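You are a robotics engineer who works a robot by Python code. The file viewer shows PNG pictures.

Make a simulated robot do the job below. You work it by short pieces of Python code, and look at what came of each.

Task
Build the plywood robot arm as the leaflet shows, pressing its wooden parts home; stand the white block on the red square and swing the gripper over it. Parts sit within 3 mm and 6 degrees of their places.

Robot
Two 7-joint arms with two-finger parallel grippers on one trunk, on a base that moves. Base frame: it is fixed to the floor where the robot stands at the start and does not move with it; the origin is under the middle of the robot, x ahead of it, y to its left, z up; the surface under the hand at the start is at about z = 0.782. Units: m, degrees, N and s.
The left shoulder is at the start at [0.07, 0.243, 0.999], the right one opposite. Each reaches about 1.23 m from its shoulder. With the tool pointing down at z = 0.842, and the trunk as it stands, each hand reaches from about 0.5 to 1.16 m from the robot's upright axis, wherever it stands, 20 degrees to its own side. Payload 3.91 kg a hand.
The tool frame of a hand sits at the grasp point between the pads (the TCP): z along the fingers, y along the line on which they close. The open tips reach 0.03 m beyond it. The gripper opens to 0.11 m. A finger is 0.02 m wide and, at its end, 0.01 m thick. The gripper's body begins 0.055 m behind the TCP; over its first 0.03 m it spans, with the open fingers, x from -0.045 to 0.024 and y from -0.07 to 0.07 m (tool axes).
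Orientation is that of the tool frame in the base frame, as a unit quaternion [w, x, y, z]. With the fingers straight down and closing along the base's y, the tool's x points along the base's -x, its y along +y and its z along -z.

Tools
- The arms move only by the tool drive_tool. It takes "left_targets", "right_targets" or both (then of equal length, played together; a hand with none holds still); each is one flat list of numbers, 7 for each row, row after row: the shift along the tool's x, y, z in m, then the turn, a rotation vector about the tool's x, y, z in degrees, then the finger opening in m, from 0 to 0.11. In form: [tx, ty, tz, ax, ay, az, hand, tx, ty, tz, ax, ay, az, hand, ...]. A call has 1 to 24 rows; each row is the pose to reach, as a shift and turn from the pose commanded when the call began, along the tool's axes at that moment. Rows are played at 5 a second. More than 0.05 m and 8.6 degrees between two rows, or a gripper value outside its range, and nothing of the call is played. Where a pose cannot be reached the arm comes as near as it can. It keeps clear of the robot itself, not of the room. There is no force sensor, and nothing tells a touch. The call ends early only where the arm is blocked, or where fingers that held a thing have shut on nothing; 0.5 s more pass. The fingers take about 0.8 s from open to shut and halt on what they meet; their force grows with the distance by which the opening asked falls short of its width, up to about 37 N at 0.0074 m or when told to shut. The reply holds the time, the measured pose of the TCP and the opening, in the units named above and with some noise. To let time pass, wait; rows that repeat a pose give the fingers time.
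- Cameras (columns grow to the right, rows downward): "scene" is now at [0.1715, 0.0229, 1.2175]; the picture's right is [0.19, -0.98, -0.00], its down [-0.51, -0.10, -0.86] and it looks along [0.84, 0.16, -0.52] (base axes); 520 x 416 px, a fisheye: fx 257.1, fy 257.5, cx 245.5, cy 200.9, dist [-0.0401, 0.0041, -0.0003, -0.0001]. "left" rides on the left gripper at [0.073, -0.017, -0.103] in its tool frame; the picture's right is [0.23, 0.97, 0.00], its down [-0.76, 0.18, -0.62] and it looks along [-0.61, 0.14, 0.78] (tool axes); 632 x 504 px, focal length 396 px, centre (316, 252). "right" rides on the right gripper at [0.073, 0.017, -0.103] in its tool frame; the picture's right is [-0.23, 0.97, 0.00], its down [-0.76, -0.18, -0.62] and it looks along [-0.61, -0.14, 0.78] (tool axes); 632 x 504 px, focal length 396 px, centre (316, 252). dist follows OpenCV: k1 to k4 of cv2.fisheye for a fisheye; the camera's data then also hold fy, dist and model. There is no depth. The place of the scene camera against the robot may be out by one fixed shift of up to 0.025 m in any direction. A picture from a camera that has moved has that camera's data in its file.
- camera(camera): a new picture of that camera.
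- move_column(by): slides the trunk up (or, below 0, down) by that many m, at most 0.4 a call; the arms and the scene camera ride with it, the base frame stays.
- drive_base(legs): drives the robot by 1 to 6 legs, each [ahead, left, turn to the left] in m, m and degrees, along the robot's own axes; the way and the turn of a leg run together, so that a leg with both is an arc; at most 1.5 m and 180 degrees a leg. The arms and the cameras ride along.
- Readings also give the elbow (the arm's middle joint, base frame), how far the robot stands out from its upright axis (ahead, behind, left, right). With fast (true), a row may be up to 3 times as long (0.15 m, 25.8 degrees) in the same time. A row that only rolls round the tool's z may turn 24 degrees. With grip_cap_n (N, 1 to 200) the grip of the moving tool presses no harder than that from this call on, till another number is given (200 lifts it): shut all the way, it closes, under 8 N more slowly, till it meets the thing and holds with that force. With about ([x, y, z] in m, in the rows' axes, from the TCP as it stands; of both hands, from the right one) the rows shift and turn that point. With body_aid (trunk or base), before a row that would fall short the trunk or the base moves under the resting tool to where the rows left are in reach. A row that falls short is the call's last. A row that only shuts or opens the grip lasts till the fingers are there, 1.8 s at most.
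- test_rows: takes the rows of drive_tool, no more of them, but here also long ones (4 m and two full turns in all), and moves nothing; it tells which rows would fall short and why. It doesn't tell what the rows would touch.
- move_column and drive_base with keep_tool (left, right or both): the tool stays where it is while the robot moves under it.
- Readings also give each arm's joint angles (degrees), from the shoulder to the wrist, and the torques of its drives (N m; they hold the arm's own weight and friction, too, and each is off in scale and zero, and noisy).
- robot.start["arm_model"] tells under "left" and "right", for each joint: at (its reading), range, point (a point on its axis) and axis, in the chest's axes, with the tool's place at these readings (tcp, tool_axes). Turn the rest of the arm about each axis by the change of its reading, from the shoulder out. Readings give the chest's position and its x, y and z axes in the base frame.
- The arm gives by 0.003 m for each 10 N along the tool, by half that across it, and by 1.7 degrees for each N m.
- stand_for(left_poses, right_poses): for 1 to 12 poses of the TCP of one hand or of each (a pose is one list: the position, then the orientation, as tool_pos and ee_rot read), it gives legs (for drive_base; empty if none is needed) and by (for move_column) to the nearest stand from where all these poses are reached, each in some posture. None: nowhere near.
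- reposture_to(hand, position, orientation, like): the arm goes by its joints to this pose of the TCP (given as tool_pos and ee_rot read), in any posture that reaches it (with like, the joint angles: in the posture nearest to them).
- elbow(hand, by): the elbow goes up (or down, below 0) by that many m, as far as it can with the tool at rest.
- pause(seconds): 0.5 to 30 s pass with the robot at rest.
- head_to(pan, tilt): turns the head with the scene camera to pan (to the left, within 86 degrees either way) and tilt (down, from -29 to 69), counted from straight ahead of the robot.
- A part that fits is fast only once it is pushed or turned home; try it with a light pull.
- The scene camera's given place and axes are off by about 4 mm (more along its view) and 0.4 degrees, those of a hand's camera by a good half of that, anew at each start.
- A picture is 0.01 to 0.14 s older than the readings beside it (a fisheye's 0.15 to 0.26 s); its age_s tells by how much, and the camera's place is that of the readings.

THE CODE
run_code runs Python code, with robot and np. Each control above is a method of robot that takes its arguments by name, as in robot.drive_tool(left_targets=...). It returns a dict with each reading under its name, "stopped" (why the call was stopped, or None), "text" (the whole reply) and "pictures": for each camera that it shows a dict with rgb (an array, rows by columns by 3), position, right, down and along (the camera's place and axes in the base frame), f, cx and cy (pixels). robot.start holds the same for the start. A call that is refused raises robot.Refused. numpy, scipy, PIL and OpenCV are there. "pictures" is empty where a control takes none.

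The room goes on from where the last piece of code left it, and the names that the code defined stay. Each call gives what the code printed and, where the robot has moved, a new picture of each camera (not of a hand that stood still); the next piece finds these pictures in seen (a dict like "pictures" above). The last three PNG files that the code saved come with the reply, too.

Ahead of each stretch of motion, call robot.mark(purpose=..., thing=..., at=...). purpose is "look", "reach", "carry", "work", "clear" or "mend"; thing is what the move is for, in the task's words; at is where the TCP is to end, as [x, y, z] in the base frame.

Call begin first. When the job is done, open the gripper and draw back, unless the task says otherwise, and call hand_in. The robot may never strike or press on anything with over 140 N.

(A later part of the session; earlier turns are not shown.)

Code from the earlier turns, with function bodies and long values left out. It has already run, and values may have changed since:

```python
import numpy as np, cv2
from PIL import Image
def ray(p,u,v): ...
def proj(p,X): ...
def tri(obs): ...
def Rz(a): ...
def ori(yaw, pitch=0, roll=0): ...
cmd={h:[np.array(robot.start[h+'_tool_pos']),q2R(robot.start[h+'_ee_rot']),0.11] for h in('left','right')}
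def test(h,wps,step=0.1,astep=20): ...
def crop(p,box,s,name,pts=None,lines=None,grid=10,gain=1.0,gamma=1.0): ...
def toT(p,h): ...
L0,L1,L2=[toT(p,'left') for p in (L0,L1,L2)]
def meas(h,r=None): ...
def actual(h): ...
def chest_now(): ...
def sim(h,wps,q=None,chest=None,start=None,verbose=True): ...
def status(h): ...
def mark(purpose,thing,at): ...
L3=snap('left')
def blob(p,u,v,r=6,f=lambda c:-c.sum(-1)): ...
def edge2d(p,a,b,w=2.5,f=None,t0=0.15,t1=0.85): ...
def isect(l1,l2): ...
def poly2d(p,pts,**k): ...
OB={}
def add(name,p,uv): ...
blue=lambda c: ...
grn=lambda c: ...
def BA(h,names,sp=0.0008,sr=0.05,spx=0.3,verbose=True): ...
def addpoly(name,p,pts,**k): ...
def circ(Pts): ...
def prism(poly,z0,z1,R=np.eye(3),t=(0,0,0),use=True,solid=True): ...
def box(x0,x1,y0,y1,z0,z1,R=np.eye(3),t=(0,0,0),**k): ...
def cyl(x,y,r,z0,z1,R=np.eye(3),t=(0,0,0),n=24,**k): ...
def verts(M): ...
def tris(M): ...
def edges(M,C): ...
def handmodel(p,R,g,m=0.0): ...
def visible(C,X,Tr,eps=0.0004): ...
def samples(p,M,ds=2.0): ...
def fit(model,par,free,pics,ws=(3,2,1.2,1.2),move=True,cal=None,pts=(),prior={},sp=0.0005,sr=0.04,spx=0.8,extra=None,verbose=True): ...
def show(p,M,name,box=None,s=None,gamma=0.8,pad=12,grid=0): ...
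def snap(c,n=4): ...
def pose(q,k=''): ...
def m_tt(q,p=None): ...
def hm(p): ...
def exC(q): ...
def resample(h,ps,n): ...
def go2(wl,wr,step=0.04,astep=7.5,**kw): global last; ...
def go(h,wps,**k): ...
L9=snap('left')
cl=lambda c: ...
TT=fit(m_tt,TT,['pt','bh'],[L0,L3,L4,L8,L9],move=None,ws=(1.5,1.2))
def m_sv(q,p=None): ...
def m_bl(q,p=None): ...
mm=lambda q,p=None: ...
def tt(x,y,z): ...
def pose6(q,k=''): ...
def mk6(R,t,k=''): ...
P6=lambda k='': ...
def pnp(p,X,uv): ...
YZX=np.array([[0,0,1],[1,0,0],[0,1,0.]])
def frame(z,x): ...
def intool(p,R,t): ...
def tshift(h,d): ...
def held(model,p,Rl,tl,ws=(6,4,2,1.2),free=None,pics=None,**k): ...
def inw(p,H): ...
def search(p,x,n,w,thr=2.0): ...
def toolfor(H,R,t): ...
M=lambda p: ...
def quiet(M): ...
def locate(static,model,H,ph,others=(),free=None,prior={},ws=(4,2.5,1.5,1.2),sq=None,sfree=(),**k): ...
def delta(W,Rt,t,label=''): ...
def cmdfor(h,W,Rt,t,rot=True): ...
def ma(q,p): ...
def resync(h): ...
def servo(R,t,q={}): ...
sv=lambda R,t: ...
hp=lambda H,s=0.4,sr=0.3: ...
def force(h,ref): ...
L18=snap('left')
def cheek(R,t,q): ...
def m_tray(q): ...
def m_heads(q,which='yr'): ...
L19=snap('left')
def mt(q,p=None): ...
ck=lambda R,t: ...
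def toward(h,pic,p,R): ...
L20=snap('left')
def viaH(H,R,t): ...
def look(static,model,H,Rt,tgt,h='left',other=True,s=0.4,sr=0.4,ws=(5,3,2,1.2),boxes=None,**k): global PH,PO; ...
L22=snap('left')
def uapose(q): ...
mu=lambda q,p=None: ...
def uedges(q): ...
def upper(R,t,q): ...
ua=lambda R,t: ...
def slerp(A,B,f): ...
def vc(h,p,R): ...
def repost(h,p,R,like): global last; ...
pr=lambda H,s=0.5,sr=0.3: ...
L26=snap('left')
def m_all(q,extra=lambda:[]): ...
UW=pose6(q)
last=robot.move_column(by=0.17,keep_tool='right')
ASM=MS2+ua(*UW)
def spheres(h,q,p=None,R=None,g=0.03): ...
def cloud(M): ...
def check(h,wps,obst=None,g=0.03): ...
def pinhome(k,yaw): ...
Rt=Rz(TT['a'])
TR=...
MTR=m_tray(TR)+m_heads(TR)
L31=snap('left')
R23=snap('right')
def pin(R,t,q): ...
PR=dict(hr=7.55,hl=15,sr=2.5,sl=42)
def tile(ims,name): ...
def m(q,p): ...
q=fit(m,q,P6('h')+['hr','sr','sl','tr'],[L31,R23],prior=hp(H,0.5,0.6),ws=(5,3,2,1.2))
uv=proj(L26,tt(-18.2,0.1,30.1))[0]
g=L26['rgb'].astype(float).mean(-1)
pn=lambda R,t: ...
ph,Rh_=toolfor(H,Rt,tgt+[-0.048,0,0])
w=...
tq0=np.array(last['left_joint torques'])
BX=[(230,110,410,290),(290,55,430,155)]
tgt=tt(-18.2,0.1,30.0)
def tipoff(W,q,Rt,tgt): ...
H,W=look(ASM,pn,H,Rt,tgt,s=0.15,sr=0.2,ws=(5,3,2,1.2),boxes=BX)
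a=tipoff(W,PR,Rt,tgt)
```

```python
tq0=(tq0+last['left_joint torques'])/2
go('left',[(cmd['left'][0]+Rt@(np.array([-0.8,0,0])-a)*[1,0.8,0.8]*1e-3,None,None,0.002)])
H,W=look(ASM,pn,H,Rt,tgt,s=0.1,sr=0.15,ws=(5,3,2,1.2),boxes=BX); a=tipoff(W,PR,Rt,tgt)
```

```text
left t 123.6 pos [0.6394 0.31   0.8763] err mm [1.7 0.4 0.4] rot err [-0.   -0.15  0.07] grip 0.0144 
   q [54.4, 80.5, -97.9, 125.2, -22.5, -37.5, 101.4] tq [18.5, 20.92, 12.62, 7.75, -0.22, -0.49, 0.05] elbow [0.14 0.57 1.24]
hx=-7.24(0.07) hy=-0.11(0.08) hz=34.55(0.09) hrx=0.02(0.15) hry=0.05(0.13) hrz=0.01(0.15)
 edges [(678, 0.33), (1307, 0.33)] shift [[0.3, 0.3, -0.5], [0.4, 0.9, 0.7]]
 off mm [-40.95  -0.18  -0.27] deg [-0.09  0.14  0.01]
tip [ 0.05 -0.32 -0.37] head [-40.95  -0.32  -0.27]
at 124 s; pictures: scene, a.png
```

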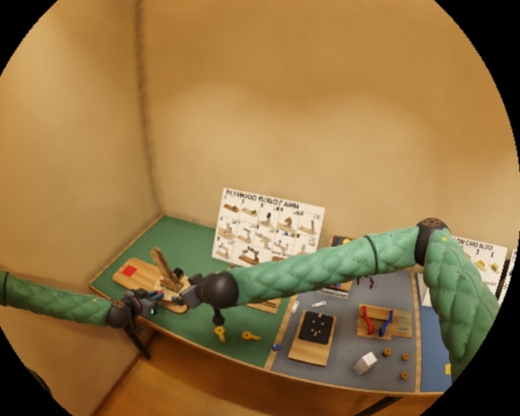

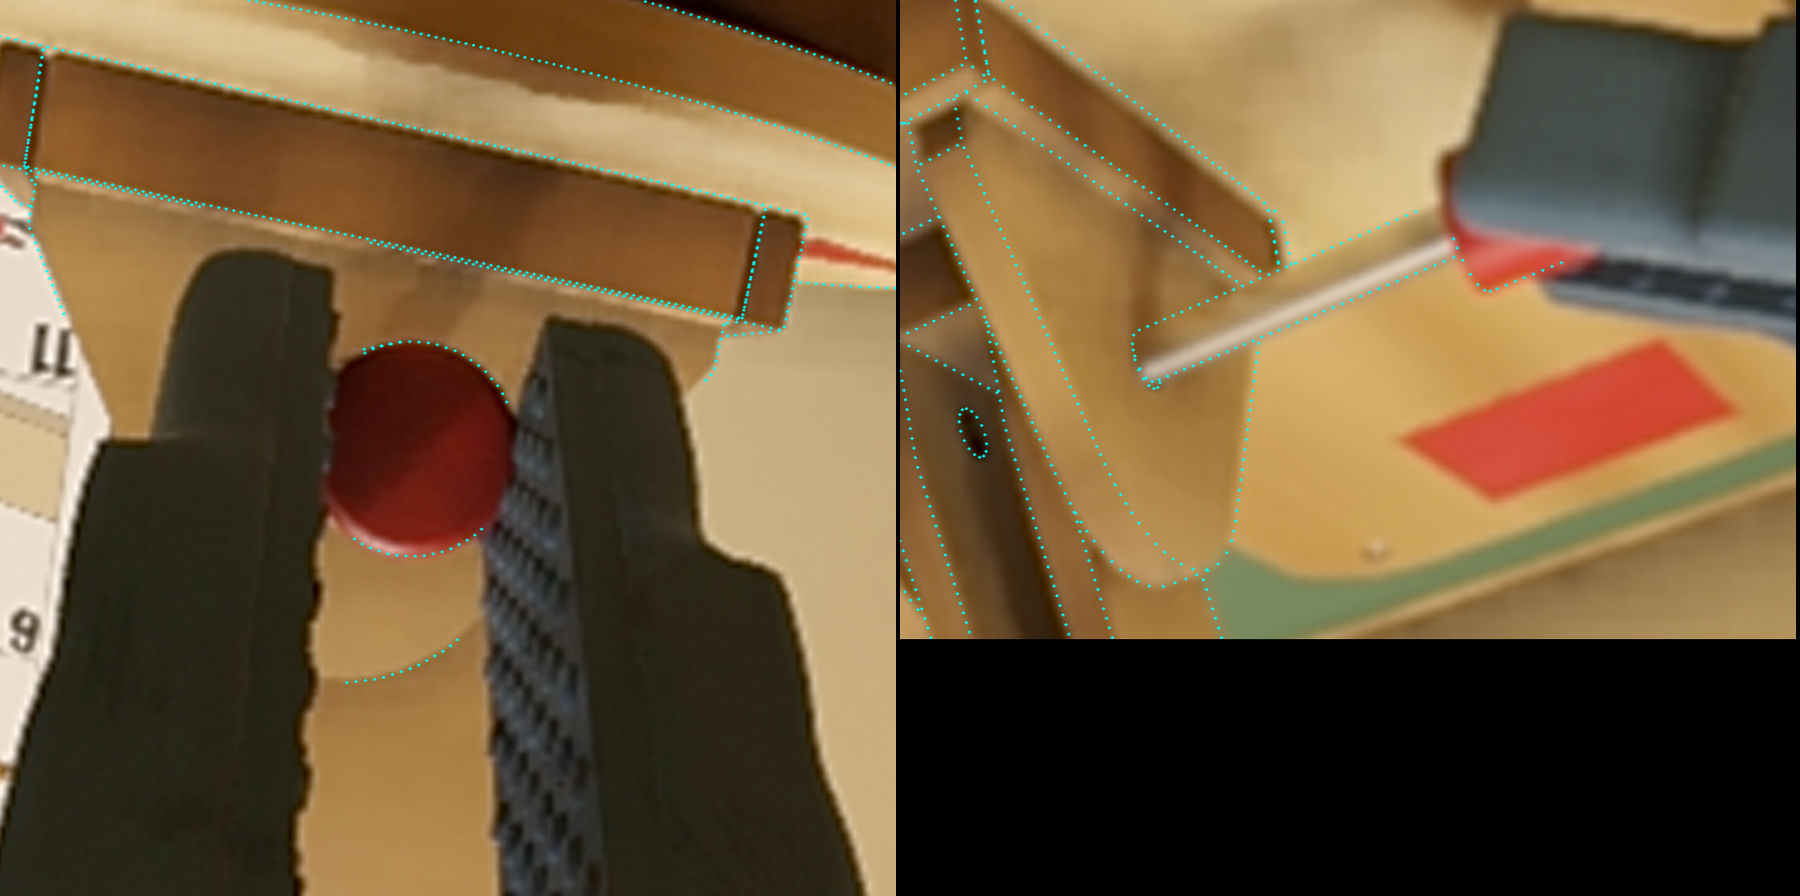

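```python
tq0=(2*tq0+last['left_joint torques'])/3
p0=cmd['left'][0]+[0,0.0003,0.00035]
go('left',[(p0,None,None),(p0+Rt@[0.003,0,0],None,None,0.001)],quiet=True); print('F',force('left',tq0))
H,W=look(ASM,pn,H,Rt,tgt,s=0.15,sr=0.2,ws=(5,3,2,1.2),boxes=BX); a=tipoff(W,PR,Rt,tgt)
```

```text
F [-2.1 -0.2  1.7]
hx=-7.23(0.09) hy=-0.12(0.11) hz=34.60(0.13) hrx=0.04(0.19) hry=0.09(0.16) hrz=0.02(0.20)
 edges [(701, 0.31), (1296, 0.33)] shift [[0.3, -0.4, 0.1], [0.5, 0.9, 0.8]]
 off mm [-37.42   0.85  -0.23] deg [-0.12  0.1  -0.11]
tip [ 3.58  0.64 -0.3 ] head [-37.42   0.72  -0.23]
at 125 s; pictures: scene, left, a.png
```

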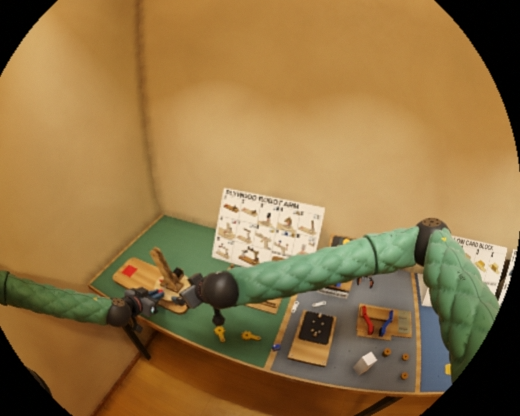

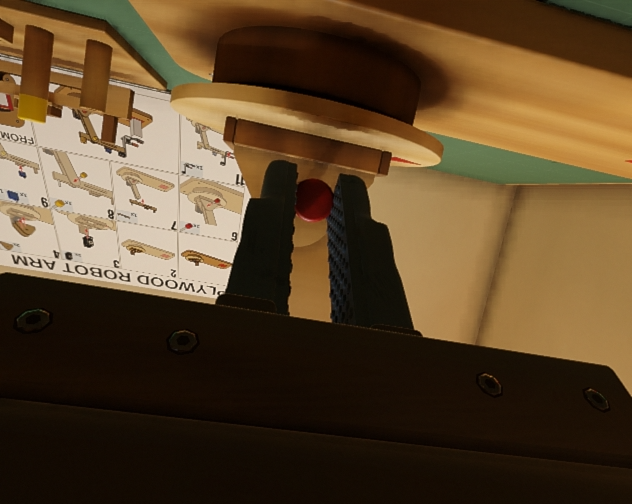

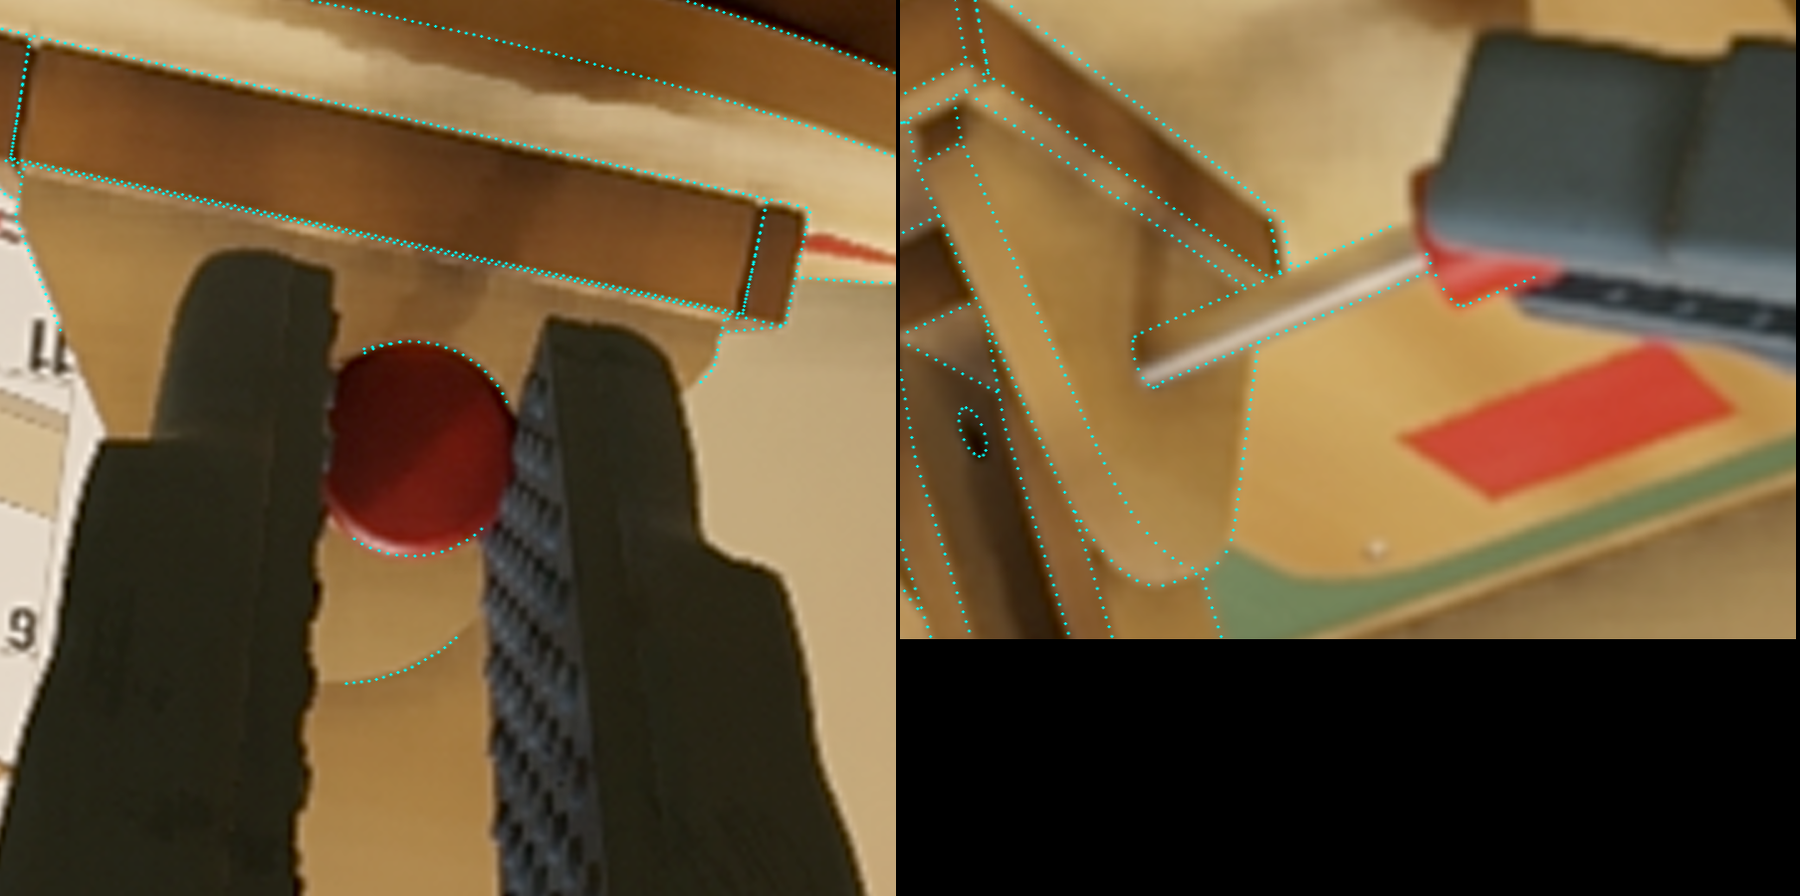

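```python
for d in(13,17):
    go('left',[(cmd['left'][0]+Rt@np.array([0.5,-0.5*a[1],-0.4*a[2]])*1e-3,None,None),(cmd['left'][0]+Rt@np.array([d,-0.5*a[1],-0.4*a[2]])*1e-3,None,None,0.0025)] if False else [(cmd['left'][0]+Rt@np.array([0.5,-0.5*a[1],-0.4*a[2]])*1e-3,None,None),(cmd['left'][0]+Rt@np.array([6.5 if d==13 else d,-0.5*a[1],-0.4*a[2]])*1e-3,None,None,0.002 if d==13 else 0.003)],quiet=True)
    F=force('left',tq0); print('F',F)
    H,W=look(ASM,pn,H,Rt,tgt,s=0.2,sr=0.3,ws=(5,3,2,1.2),boxes=BX); a=tipoff(W,PR,Rt,tgt)
    if F[0]<-7: break
```

```text
F [-1.5  0.2  0.5]
hx=-7.25(0.11) hy=-0.12(0.12) hz=34.66(0.16) hrx=0.04(0.28) hry=0.09(0.22) hrz=0.02(0.29)
 edges [(722, 0.36), (1299, 0.33)] shift [[0.7, -0.6, 0.8], [0.5, 0.9, 0.7]]
 off mm [-32.61  -0.29   0.38] deg [-0.04  0.37 -0.01]
tip [ 8.39 -0.41  0.11] head [-32.61  -0.41   0.38]
F [-2.5  1.7 -0.3]
hx=-7.30(0.11) hy=-0.14(0.13) hz=34.67(0.16) hrx=0.01(0.28) hry=0.06(0.22) hrz=0.00(0.29)
 edges [(813, 0.43), (1185, 0.33)] shift [[-0.3, 0.6, 0.6], [0.5, 1.1, 0.6]]
 off mm [-14.22  -0.73   0.45] deg [-0.1   0.47  0.03]
tip [26.78 -0.76  0.12] head [-14.22  -0.78   0.45]
at 127 s; pictures: scene, left, a.png
```

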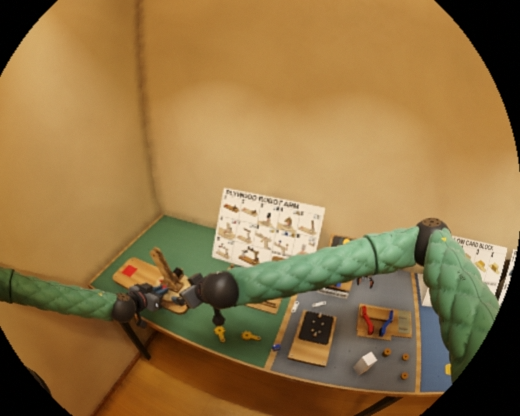

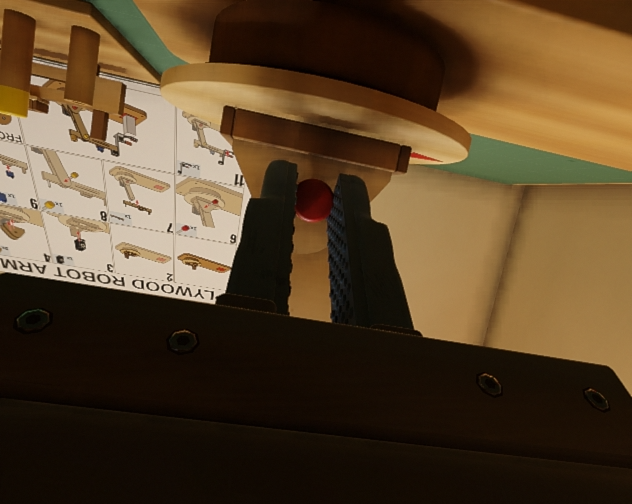

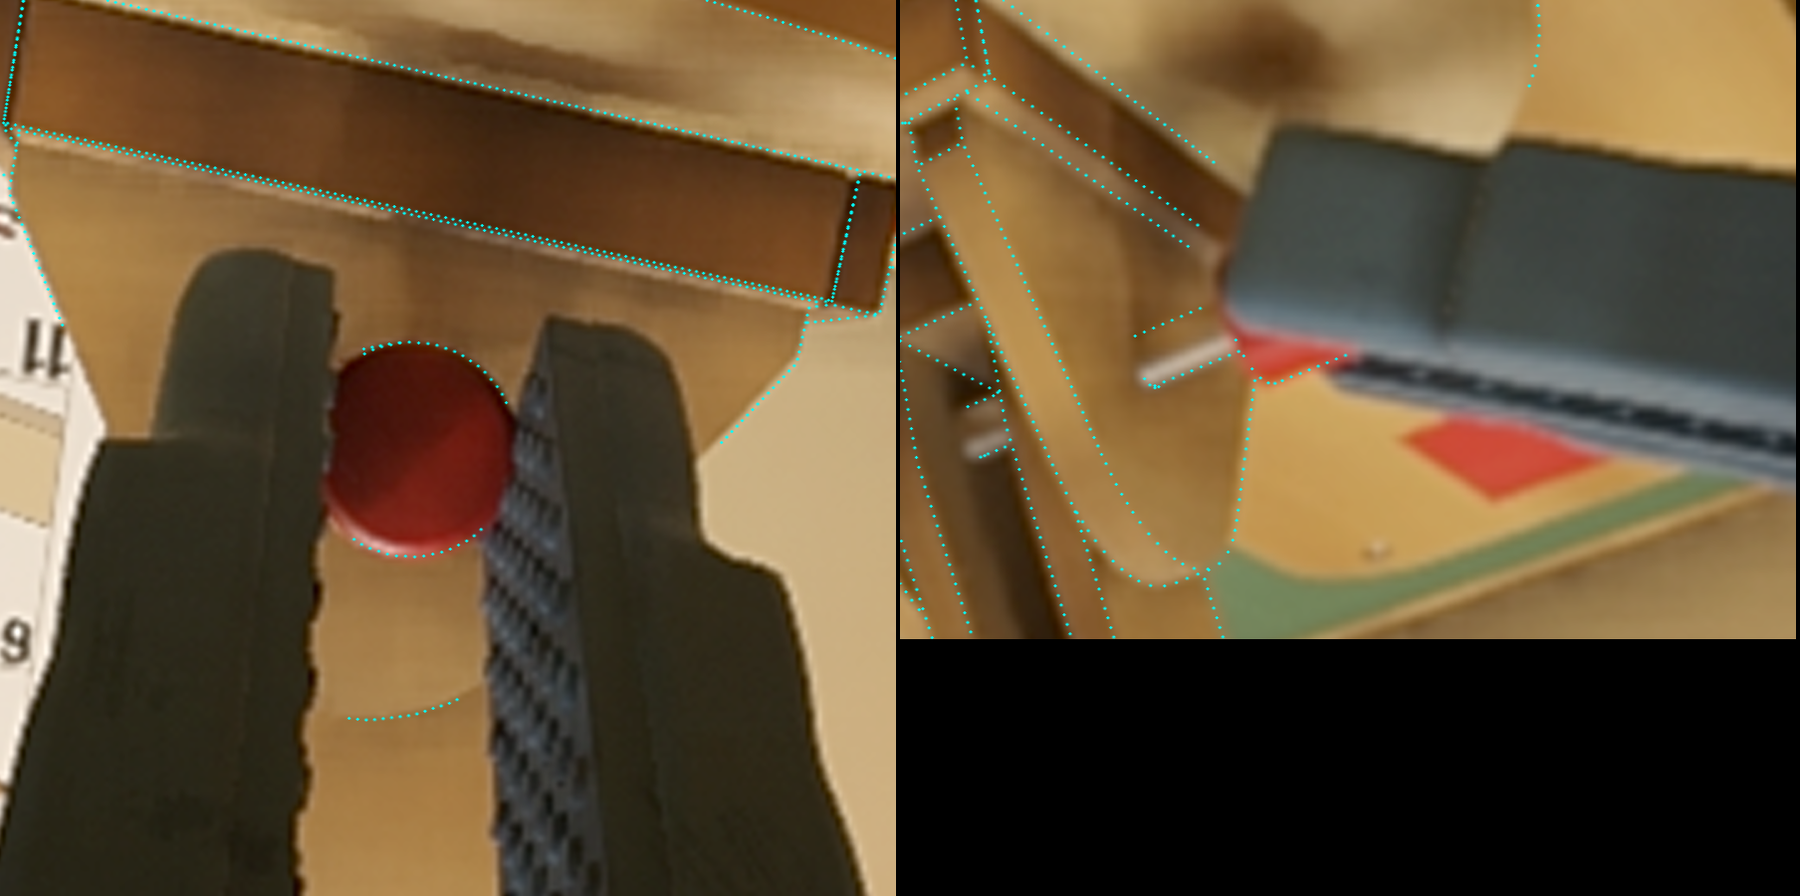

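```python
c=np.array([0,-0.7*a[1],-0.2])
go('left',[(cmd['left'][0]+Rt@(c+[1,0,0])*1e-3,None,None),(cmd['left'][0]+Rt@(c+[13.3,0,0])*1e-3,None,None,0.0025)],quiet=True)
F=force('left',tq0); print('F',F)
H,W=look(ASM,pn,H,Rt,tgt,s=0.2,sr=0.3,ws=(5,3,2,1.2),boxes=[BX[0],(225,55,400,175)]); a=tipoff(W,PR,Rt,tgt)
```

```text
F [-7.9 -1.1 -3.2]
hx=-7.20(0.13) hy=-0.12(0.14) hz=34.68(0.18) hrx=0.01(0.29) hry=-0.05(0.26) hrz=0.00(0.30)
 edges [(870, 0.52), (1180, 0.33)] shift [[0.7, 0.1, 0.5], [0.5, 0.9, 0.6]]
 off mm [-2.39  0.38  0.42] deg [-0.05  0.7  -0.29]
tip [38.61  0.16 -0.09] head [-2.39  0.37  0.42]
at 129 s; pictures: scene, left, a.png
```

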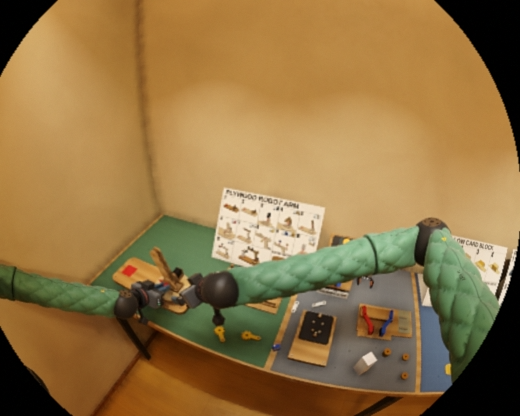

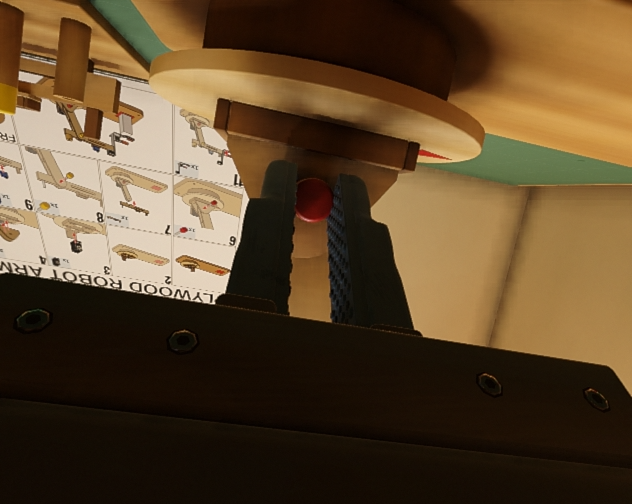

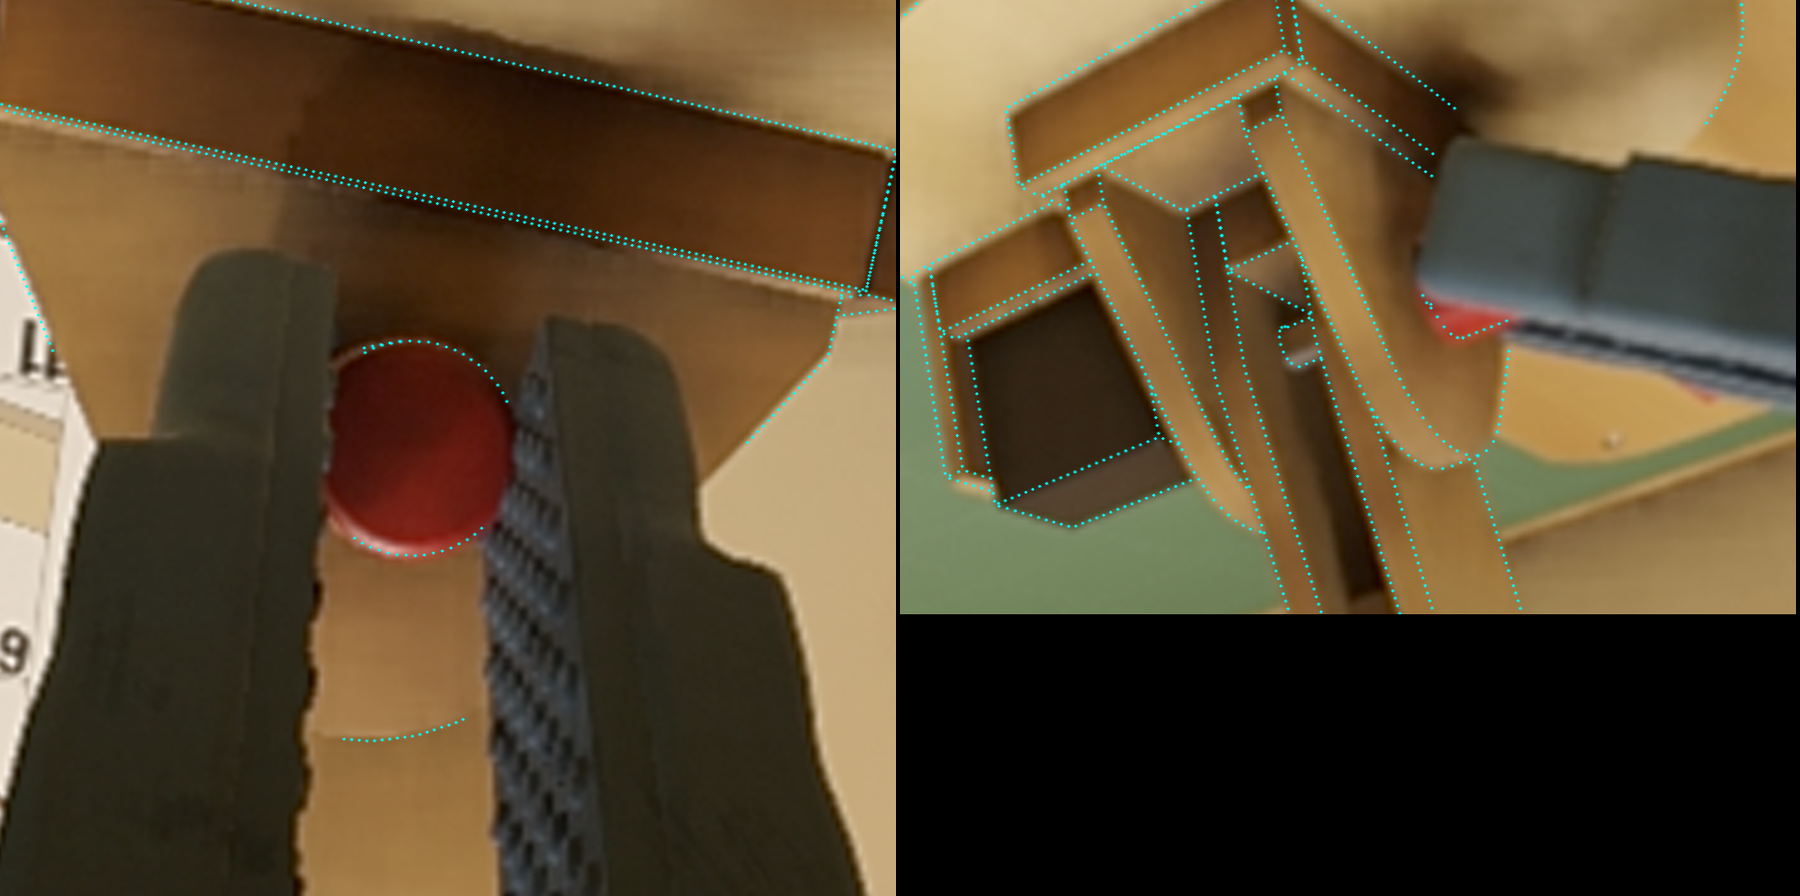

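```python
mark('work','red pin',cmd['left'][0]+[0.002,0,0])
Rm=slerp(W[0],Rt,0.6)
p1,R1_=cmdfor('left',W,Rm,tgt+[0.0003,0.0002,0.0])
go('left',[(p1,R1_,None,0.001)],quiet=True)
F=force('left',tq0); print('F',F)
H,W=look(ASM,pn,H,Rt,tgt,s=0.2,sr=0.3,ws=(5,3,2,1.2),boxes=[BX[0],(225,55,400,175)]); a=tipoff(W,PR,Rt,tgt)
```

```text
F [-11.3   1.1   3.2]
hx=-7.12(0.13) hy=-0.12(0.16) hz=34.73(0.18) hrx=-0.03(0.29) hry=-0.14(0.26) hrz=-0.02(0.30)
 edges [(882, 0.45), (1189, 0.32)] shift [[0.8, 0.3, 0.8], [0.7, 1.0, 1.3]]
 off mm [-0.41 -0.07  0.48] deg [-0.06  0.22  0.06]
tip [40.59 -0.03  0.33] head [-0.41 -0.07  0.48]
at 130 s; pictures: scene, a.png
```

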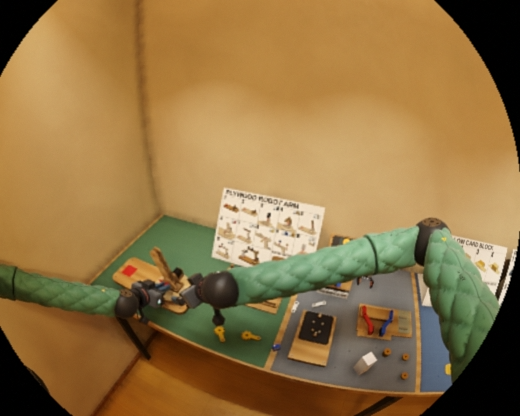

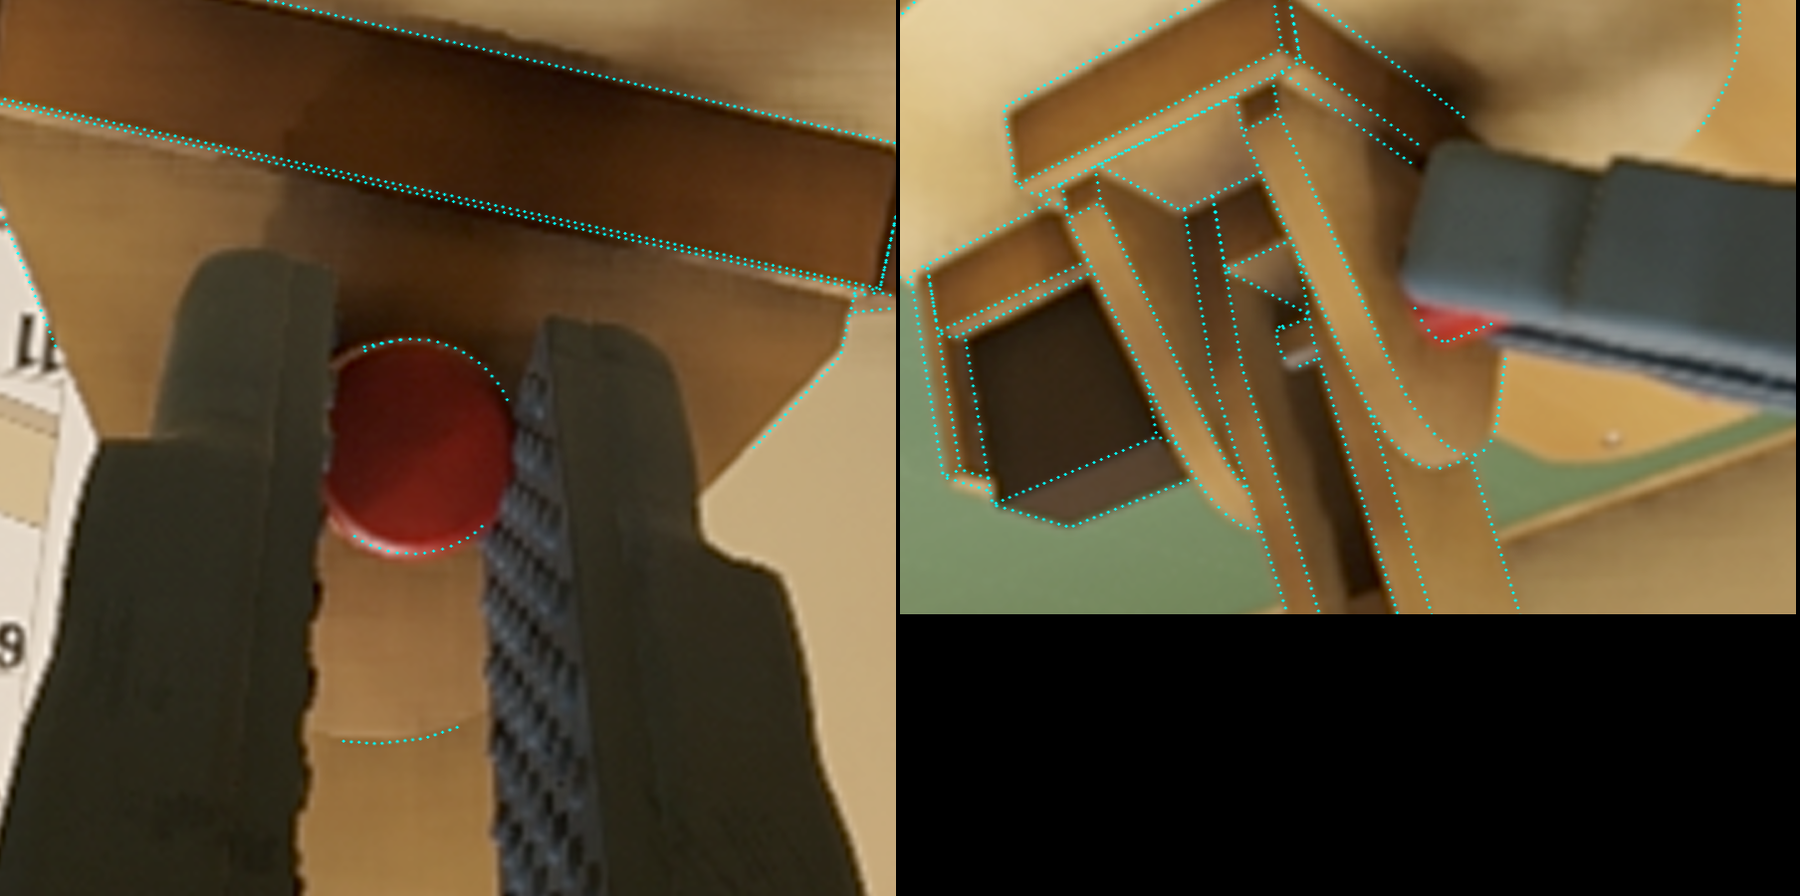

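```python
p0=cmd['left'][0].copy()
go('left',[(p0+[0.0014,0,0],None,None,0.001)],quiet=True); print('F',force('left',tq0))
H,W=look(ASM,pn,H,Rt,tgt,s=0.2,sr=0.3,ws=(3,2,1.2),boxes=[BX[0],(225,55,400,175)]); a=tipoff(W,PR,Rt,tgt)
mark('clear','red pin',p0+[-0.04,0,0.03])
go('left',[(p0+[-0.0008,0,0],None,None),(None,None,0.03),(p0+[-0.035,0,0.025],None,None,0.022)]); L32=snap('left');R24=snap('right')
q=dict(d=0.,y=0.,z=0.,a=TT['a'])
q=fit(lambda q,p:m_all(q)+pn(Rt,tgt+np.array([q['d'],q['y'],q['z']])*1e-3),q,['d','y','z','a'],[L32,R24],ws=(5,3,2,1.2))
ASM=ASM+pn(Rt,tgt+np.array([q['d'],q['y'],q['z']])*1e-3)
tile([show(L32,ASM,None,box=(200,40,440,260)),crop(R24,(225,55,400,175),5,None,grid=0)],'a.png')
crop(L22,(450,0,632,300),5,'b.png',gamma=0.7,grid=20); crop(L20,(425,10,632,300),5,'c.png',gamma=0.7,grid=20)
```

```text
F [-16.9   1.4   4.3]
hx=-7.07(0.13) hy=-0.18(0.15) hz=34.77(0.18) hrx=-0.06(0.29) hry=-0.12(0.26) hrz=-0.03(0.30)
 edges [(816, 0.39), (1202, 0.34)] shift [[0.9, 0.3, 0.8], [0.6, 1.1, 1.3]]
 off mm [-0.27 -0.14  0.34] deg [-0.03  0.11  0.14]
tip [40.73 -0.04  0.26] head [-0.27 -0.14  0.34]
left t 131.8 pos [0.6472 0.3131 0.9007] err mm [2.1 3.2 0.2] rot err [-0.06 -0.03  0.05] grip 0.03 
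   q [57.2, 81.5, -97.9, 126.3, -18.2, -37.0, 98.2] tq [18.72, 19.18, 13.29, 7.21, -0.18, -0.36, 0.1] elbow [0.14 0.57 1.25]
d=-0.43(0.20) y=-0.10(0.09) z=-0.47(0.09) a=0.60(0.09)
 edges [(1145, 0.3), (1278, 0.33)] shift [[0.3, 0.0, 0.4], [0.0, 0.3, 1.6]]
at 132 s; pictures: scene, left, a.png, b.png, c.png
```

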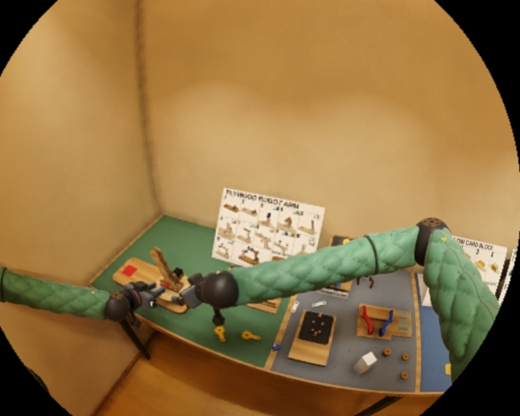

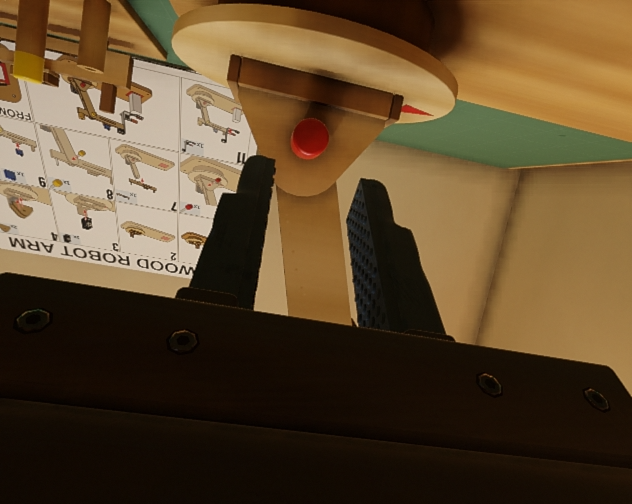

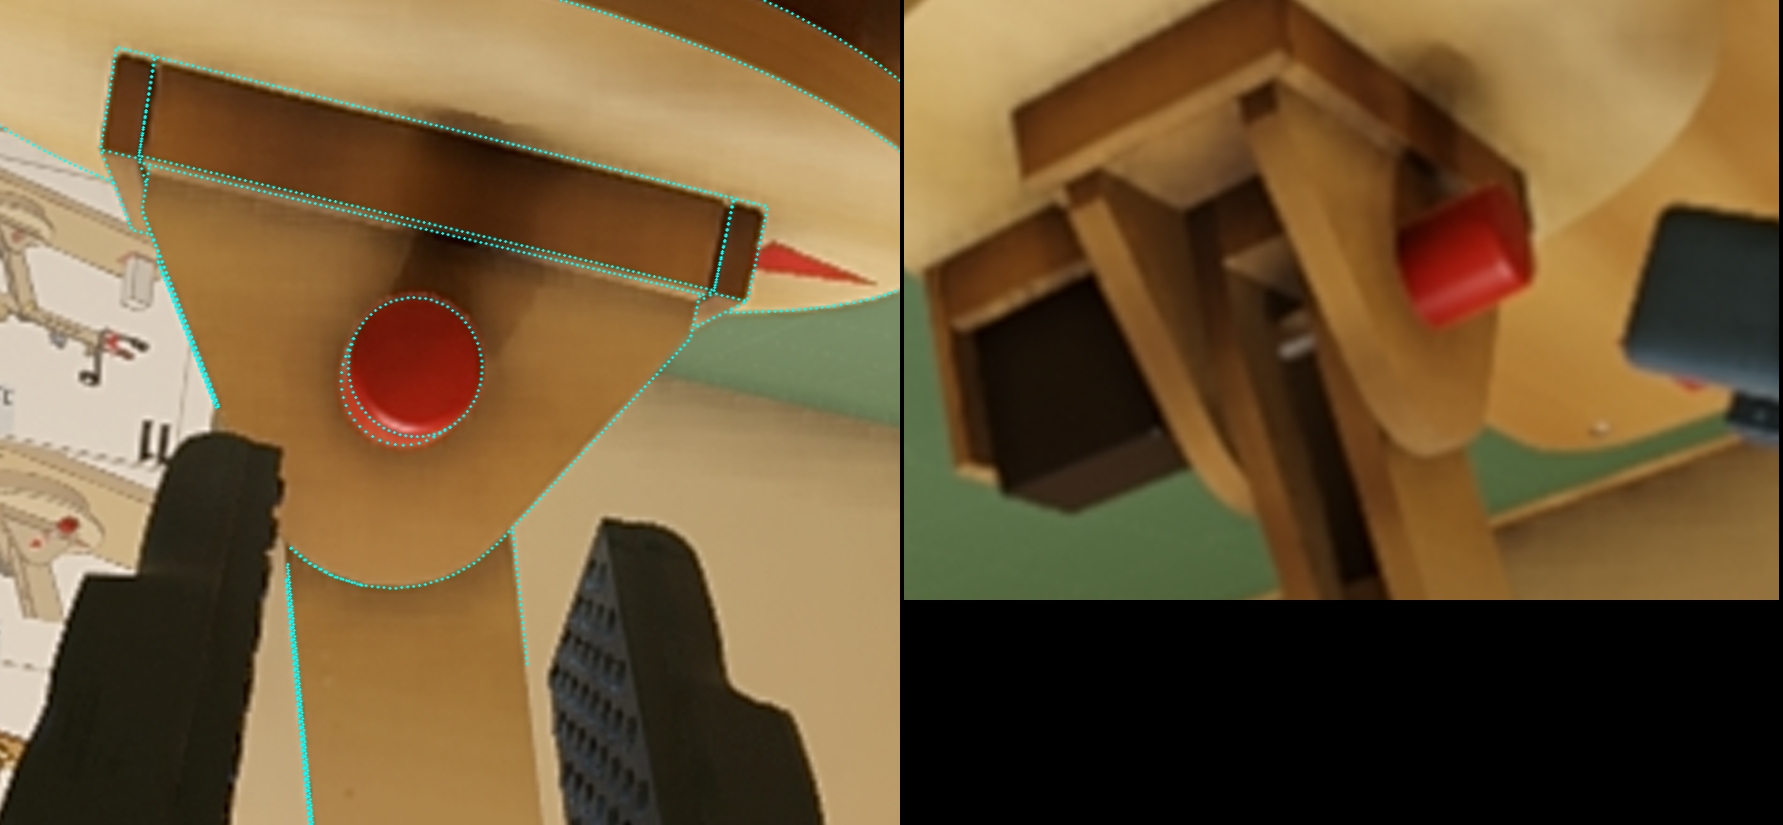

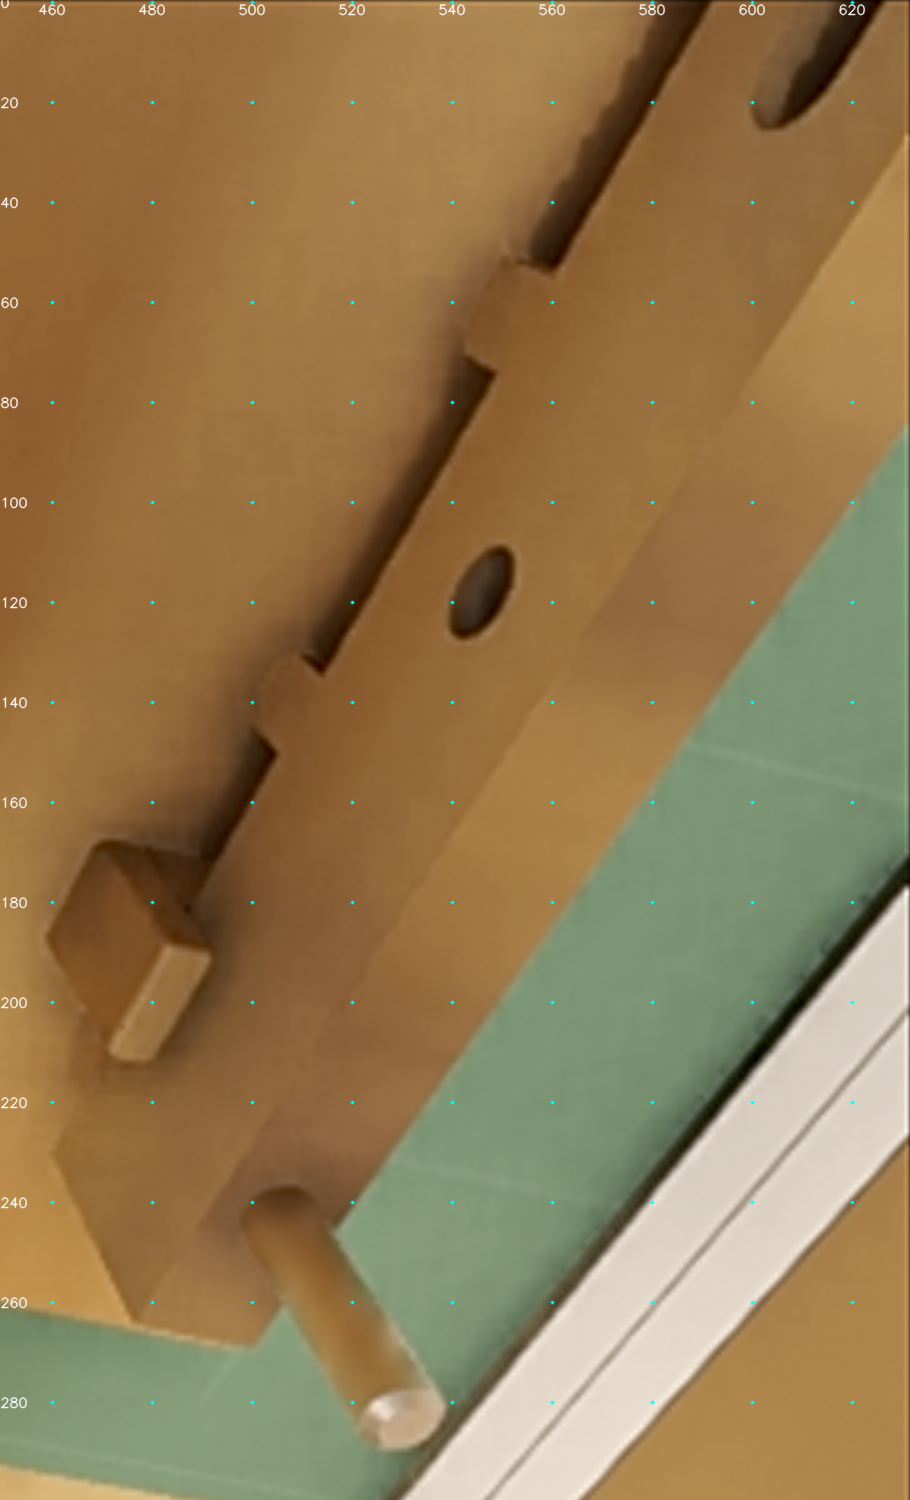

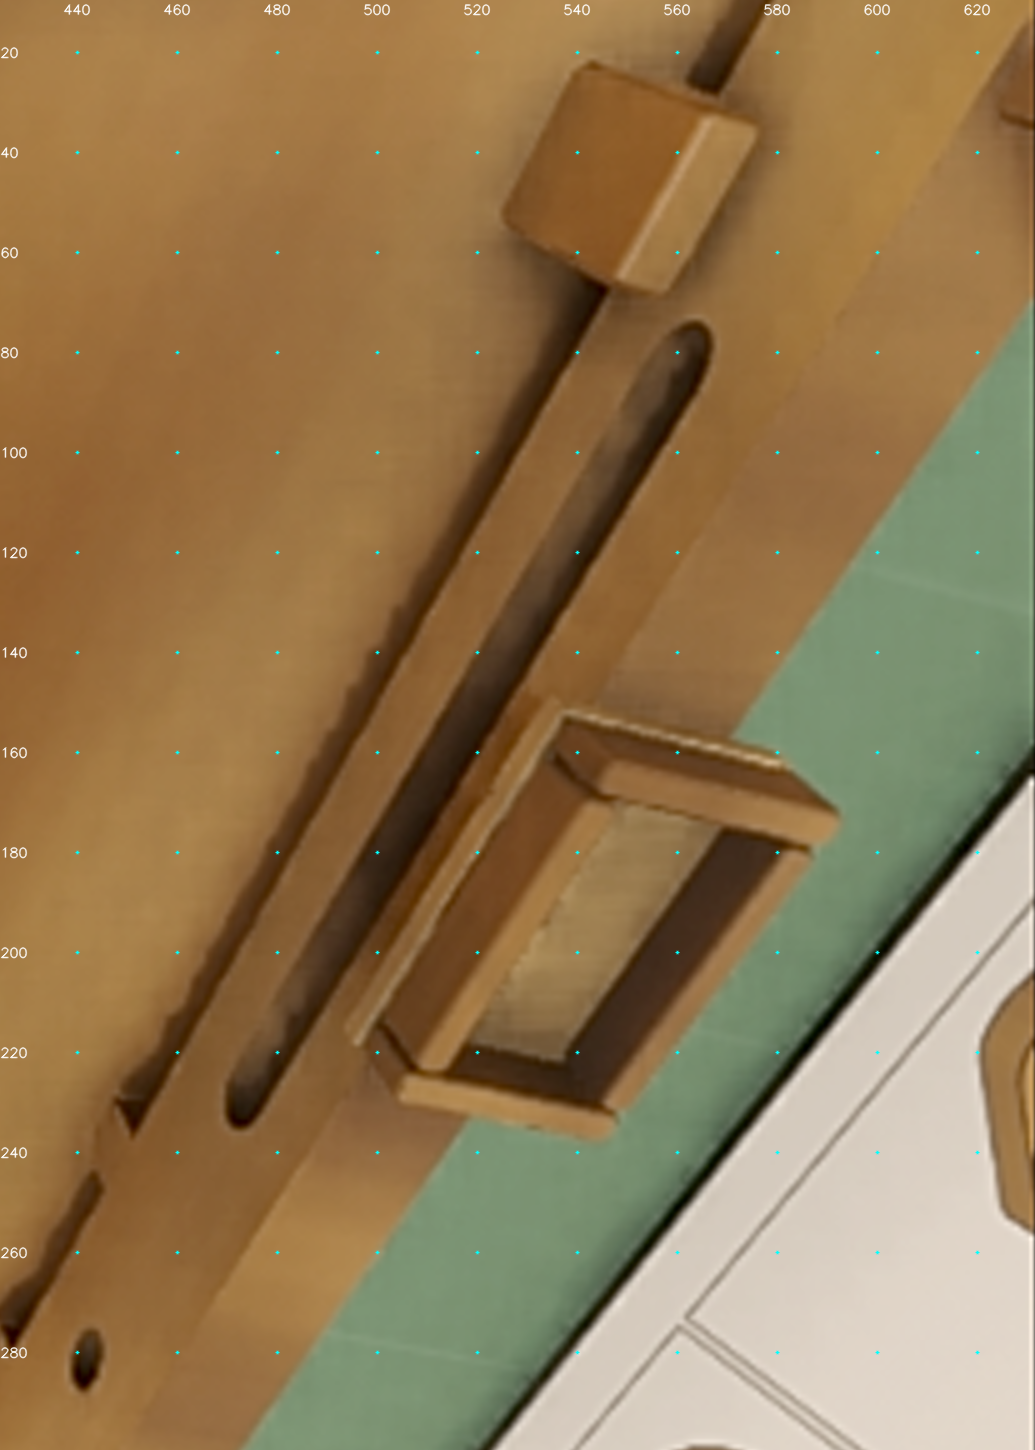

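```python
def onx(p,u,v,x):
    d=ray(p,u,v); return p['position']+d*(x-p['position'][0])/d[0]
add('fh',L22,blob(L22,545.8,118,14)); fh,rs=tri(OB['fh']); print(fh,rs)
for p,l in((L22,[(560,54.5),(548.5,74),(550,50.5),(514.5,134.5),(504.7,150),(460,230),(476.5,264)]),(L18,[(462,112),(469,134),(303,184.5),(405,146)])):
    print([((onx(p,*uv,fh[0])-fh)*1e3)[1:].round(1).tolist() for uv in l])
for o in([(L22,530,283.5),(L18,204.7,262.7)],[(L18,447,185.3),(L0,257.5,280)],[(L18,460.5,168.5),(L0,266.7,271.5)],[(L20,505,229),(L18,326.5,194.5)],[(L20,592.5,172),(L18,379,198)],[(L20,534,148.5),(L18,368,168.5)]):
    X,r=tri(o); print(((X-fh)*1e3).round(1),r)
```

```text
[0.8996 0.0203 0.8161] [array([ 0.1, -0.2]), array([-0.4, -0.1]), array([-0. , -0.3]), array([1.9, 0.2])]
[[18.7, -14.5], [11.8, -14.7], [18.4, -22.2], [-12.3, -14.4], [-19.5, -15.0], [-61.8, -14.3], [-61.7, 11.4]]
[[140.5, -11.1], [139.4, 12.7], [31.8, -0.8], [103.6, 0.6]]
[  7.2 -49.1  34.9] [array([-0. , -0.1]), array([0., 0.])]
[  8.9 120.3  39.1] [array([0.6, 1. ]), array([-0.2, -0.6])]
[  4.1 129.3  33.6] [array([-0.4, -0.6]), array([0.1, 0.4])]
[-6.2 53.1 27.6] [array([0.1, 0.1]), array([-0. , -0.1])]
[12.7 80.2 24.7] [array([-0.6, -0. ]), array([0.2, 0.2])]
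[-4.3 80.  14.4] [array([0.9, 0.7]), array([-0. , -0.7])]
at 132 s; pictures: none, as the robot has not moved
```

```python
def forearm(R,t,q):
    x=q['ft']/2; Y=R@YZX
    M=[box(-x,x,q['fy0'],q['fy1'],q['fz0'],q['fz1'],R,t),cyl(0,0,3.2,-x,x,Y,t,n=16,solid=False)]
    a=np.linspace(-np.pi/2,np.pi/2,7); r=q['sr']
    M+=[prism([(q['s1']+r*np.cos(k),q['sz']+r*np.sin(k)) for k in a]+[(q['s0']-r*np.cos(k),q['sz']-r*np.sin(k)) for k in a],-x,x,Y,t,solid=False)]
    M+=[box(-x,x,s*q['li'],s*q['lo'],q['lz'],q['fz0'],R,t) for s in(1,-1)]
    M+=[cyl(0,q['gy'],q['gr'],q['fz1'],q['gz'],R,t,n=12),box(-q['pw'],q['pw'],q['py']-q['pl'],q['py']+q['pl'],q['fz1'],q['pz'],R,t)]
    c=q['by']; M+=[box(-q['bxo'],q['bxo'],c-q['blo'],c+q['blo'],q['fz1'],q['bz0'],R,t)]
    for s in(1,-1): M+=[box(s*q['bxi'],s*q['bxo'],c-q['bli'],c+q['bli'],q['bz0'],q['bz1'],R,t),box(-q['bxo'],q['bxo'],c+s*q['bli'],c+s*q['blo'],q['bz0'],q['bz1'],R,t)]
    return M
FA=dict(ft=11,fy0=-61.5,fy1=140,fz0=-13,fz1=13,sr=3.6,s0=35,s1=100,sz=0,li=12,lo=19.2,lz=-21,gy=-49.5,gr=3,gz=37,pw=4.8,pl=4.8,py=125,pz=37,by=66,bxo=9.8,bxi=6.8,blo=15,bli=12,bz0=15,bz1=26.5)
FK=list(FA); FA.update(mk6(Rz(TR['ta']),fh+[0.006,-0.0003,-0.0005]))
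def stands(q):
    R,t=pose6(q); return [box(s*6.2,s*10.2,y-5.5,y+5.5,-26,-4,R,t,use=False) for s in(1,-1) for y in(-41,114)]
mf=lambda q,p=None:forearm(*pose6(q),q)+stands(q)
FP=[L0,L3,L18,L19,L20,L22,L9,L32]
L32['occ']=L32['occ']+quiet(MTR)
FA=fit(mf,FA,P6()+FK,FP,move=None,ws=(4,3,2,1.2))
tile([show(p,mf(FA),None,gamma=0.7) for p in (L18,L20,L22)],'a.png')
print(UW[0].T@(onx(L26,*[384,232],UW[1][0]-0.006)-UW[1]),proj(L26,UW[1]+UW[0]@np.array([-6,46.5,137])*1e-3))
crop(L26,(315,195,365,255),8,'b.png',gamma=0.7)
```

```text
x=905.48(0.09) y=20.03(0.10) z=814.84(0.21) rx=0.49(0.07) ry=1.13(0.13) rz=0.04(0.05) ft=11.75(0.04) fy0=-61.76(0.16) fy1=140.50(0.13) fz0=-12.80(0.18) fz1=12.56(0.18) sr=3.61(0.04) s0=35.17(0.20) s1=100.11(0.19) sz=0.12(0.18) li=12.39(0.16) lo=19.12(0.14) lz=-18.70(0.31) gy=-48.11(0.13) gr=2.92(0.05) gz=37.58(0.24) pw=4.74(0.08) pl=4.81(0.04) py=124.90(0.13) pz=36.04(0.23) by=65.14(0.12) bxo=9.37(0.05) bxi=7.34(0.06) blo=14.71(0.03) bli=12.27(0.04) bz0=16.41(0.19) bz1=23.46(0.19)
 edges [(520, 0.46), (483, 0.19), (837, 0.44), (727, 0.35), (1036, 0.31), (948, 0.28), (327, 0.37), (313, 0.4)] shift []
[-0.0064  0.0615  0.1044] [[322.5104 280.9987]]
at 132 s; pictures: a.png, b.png
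```

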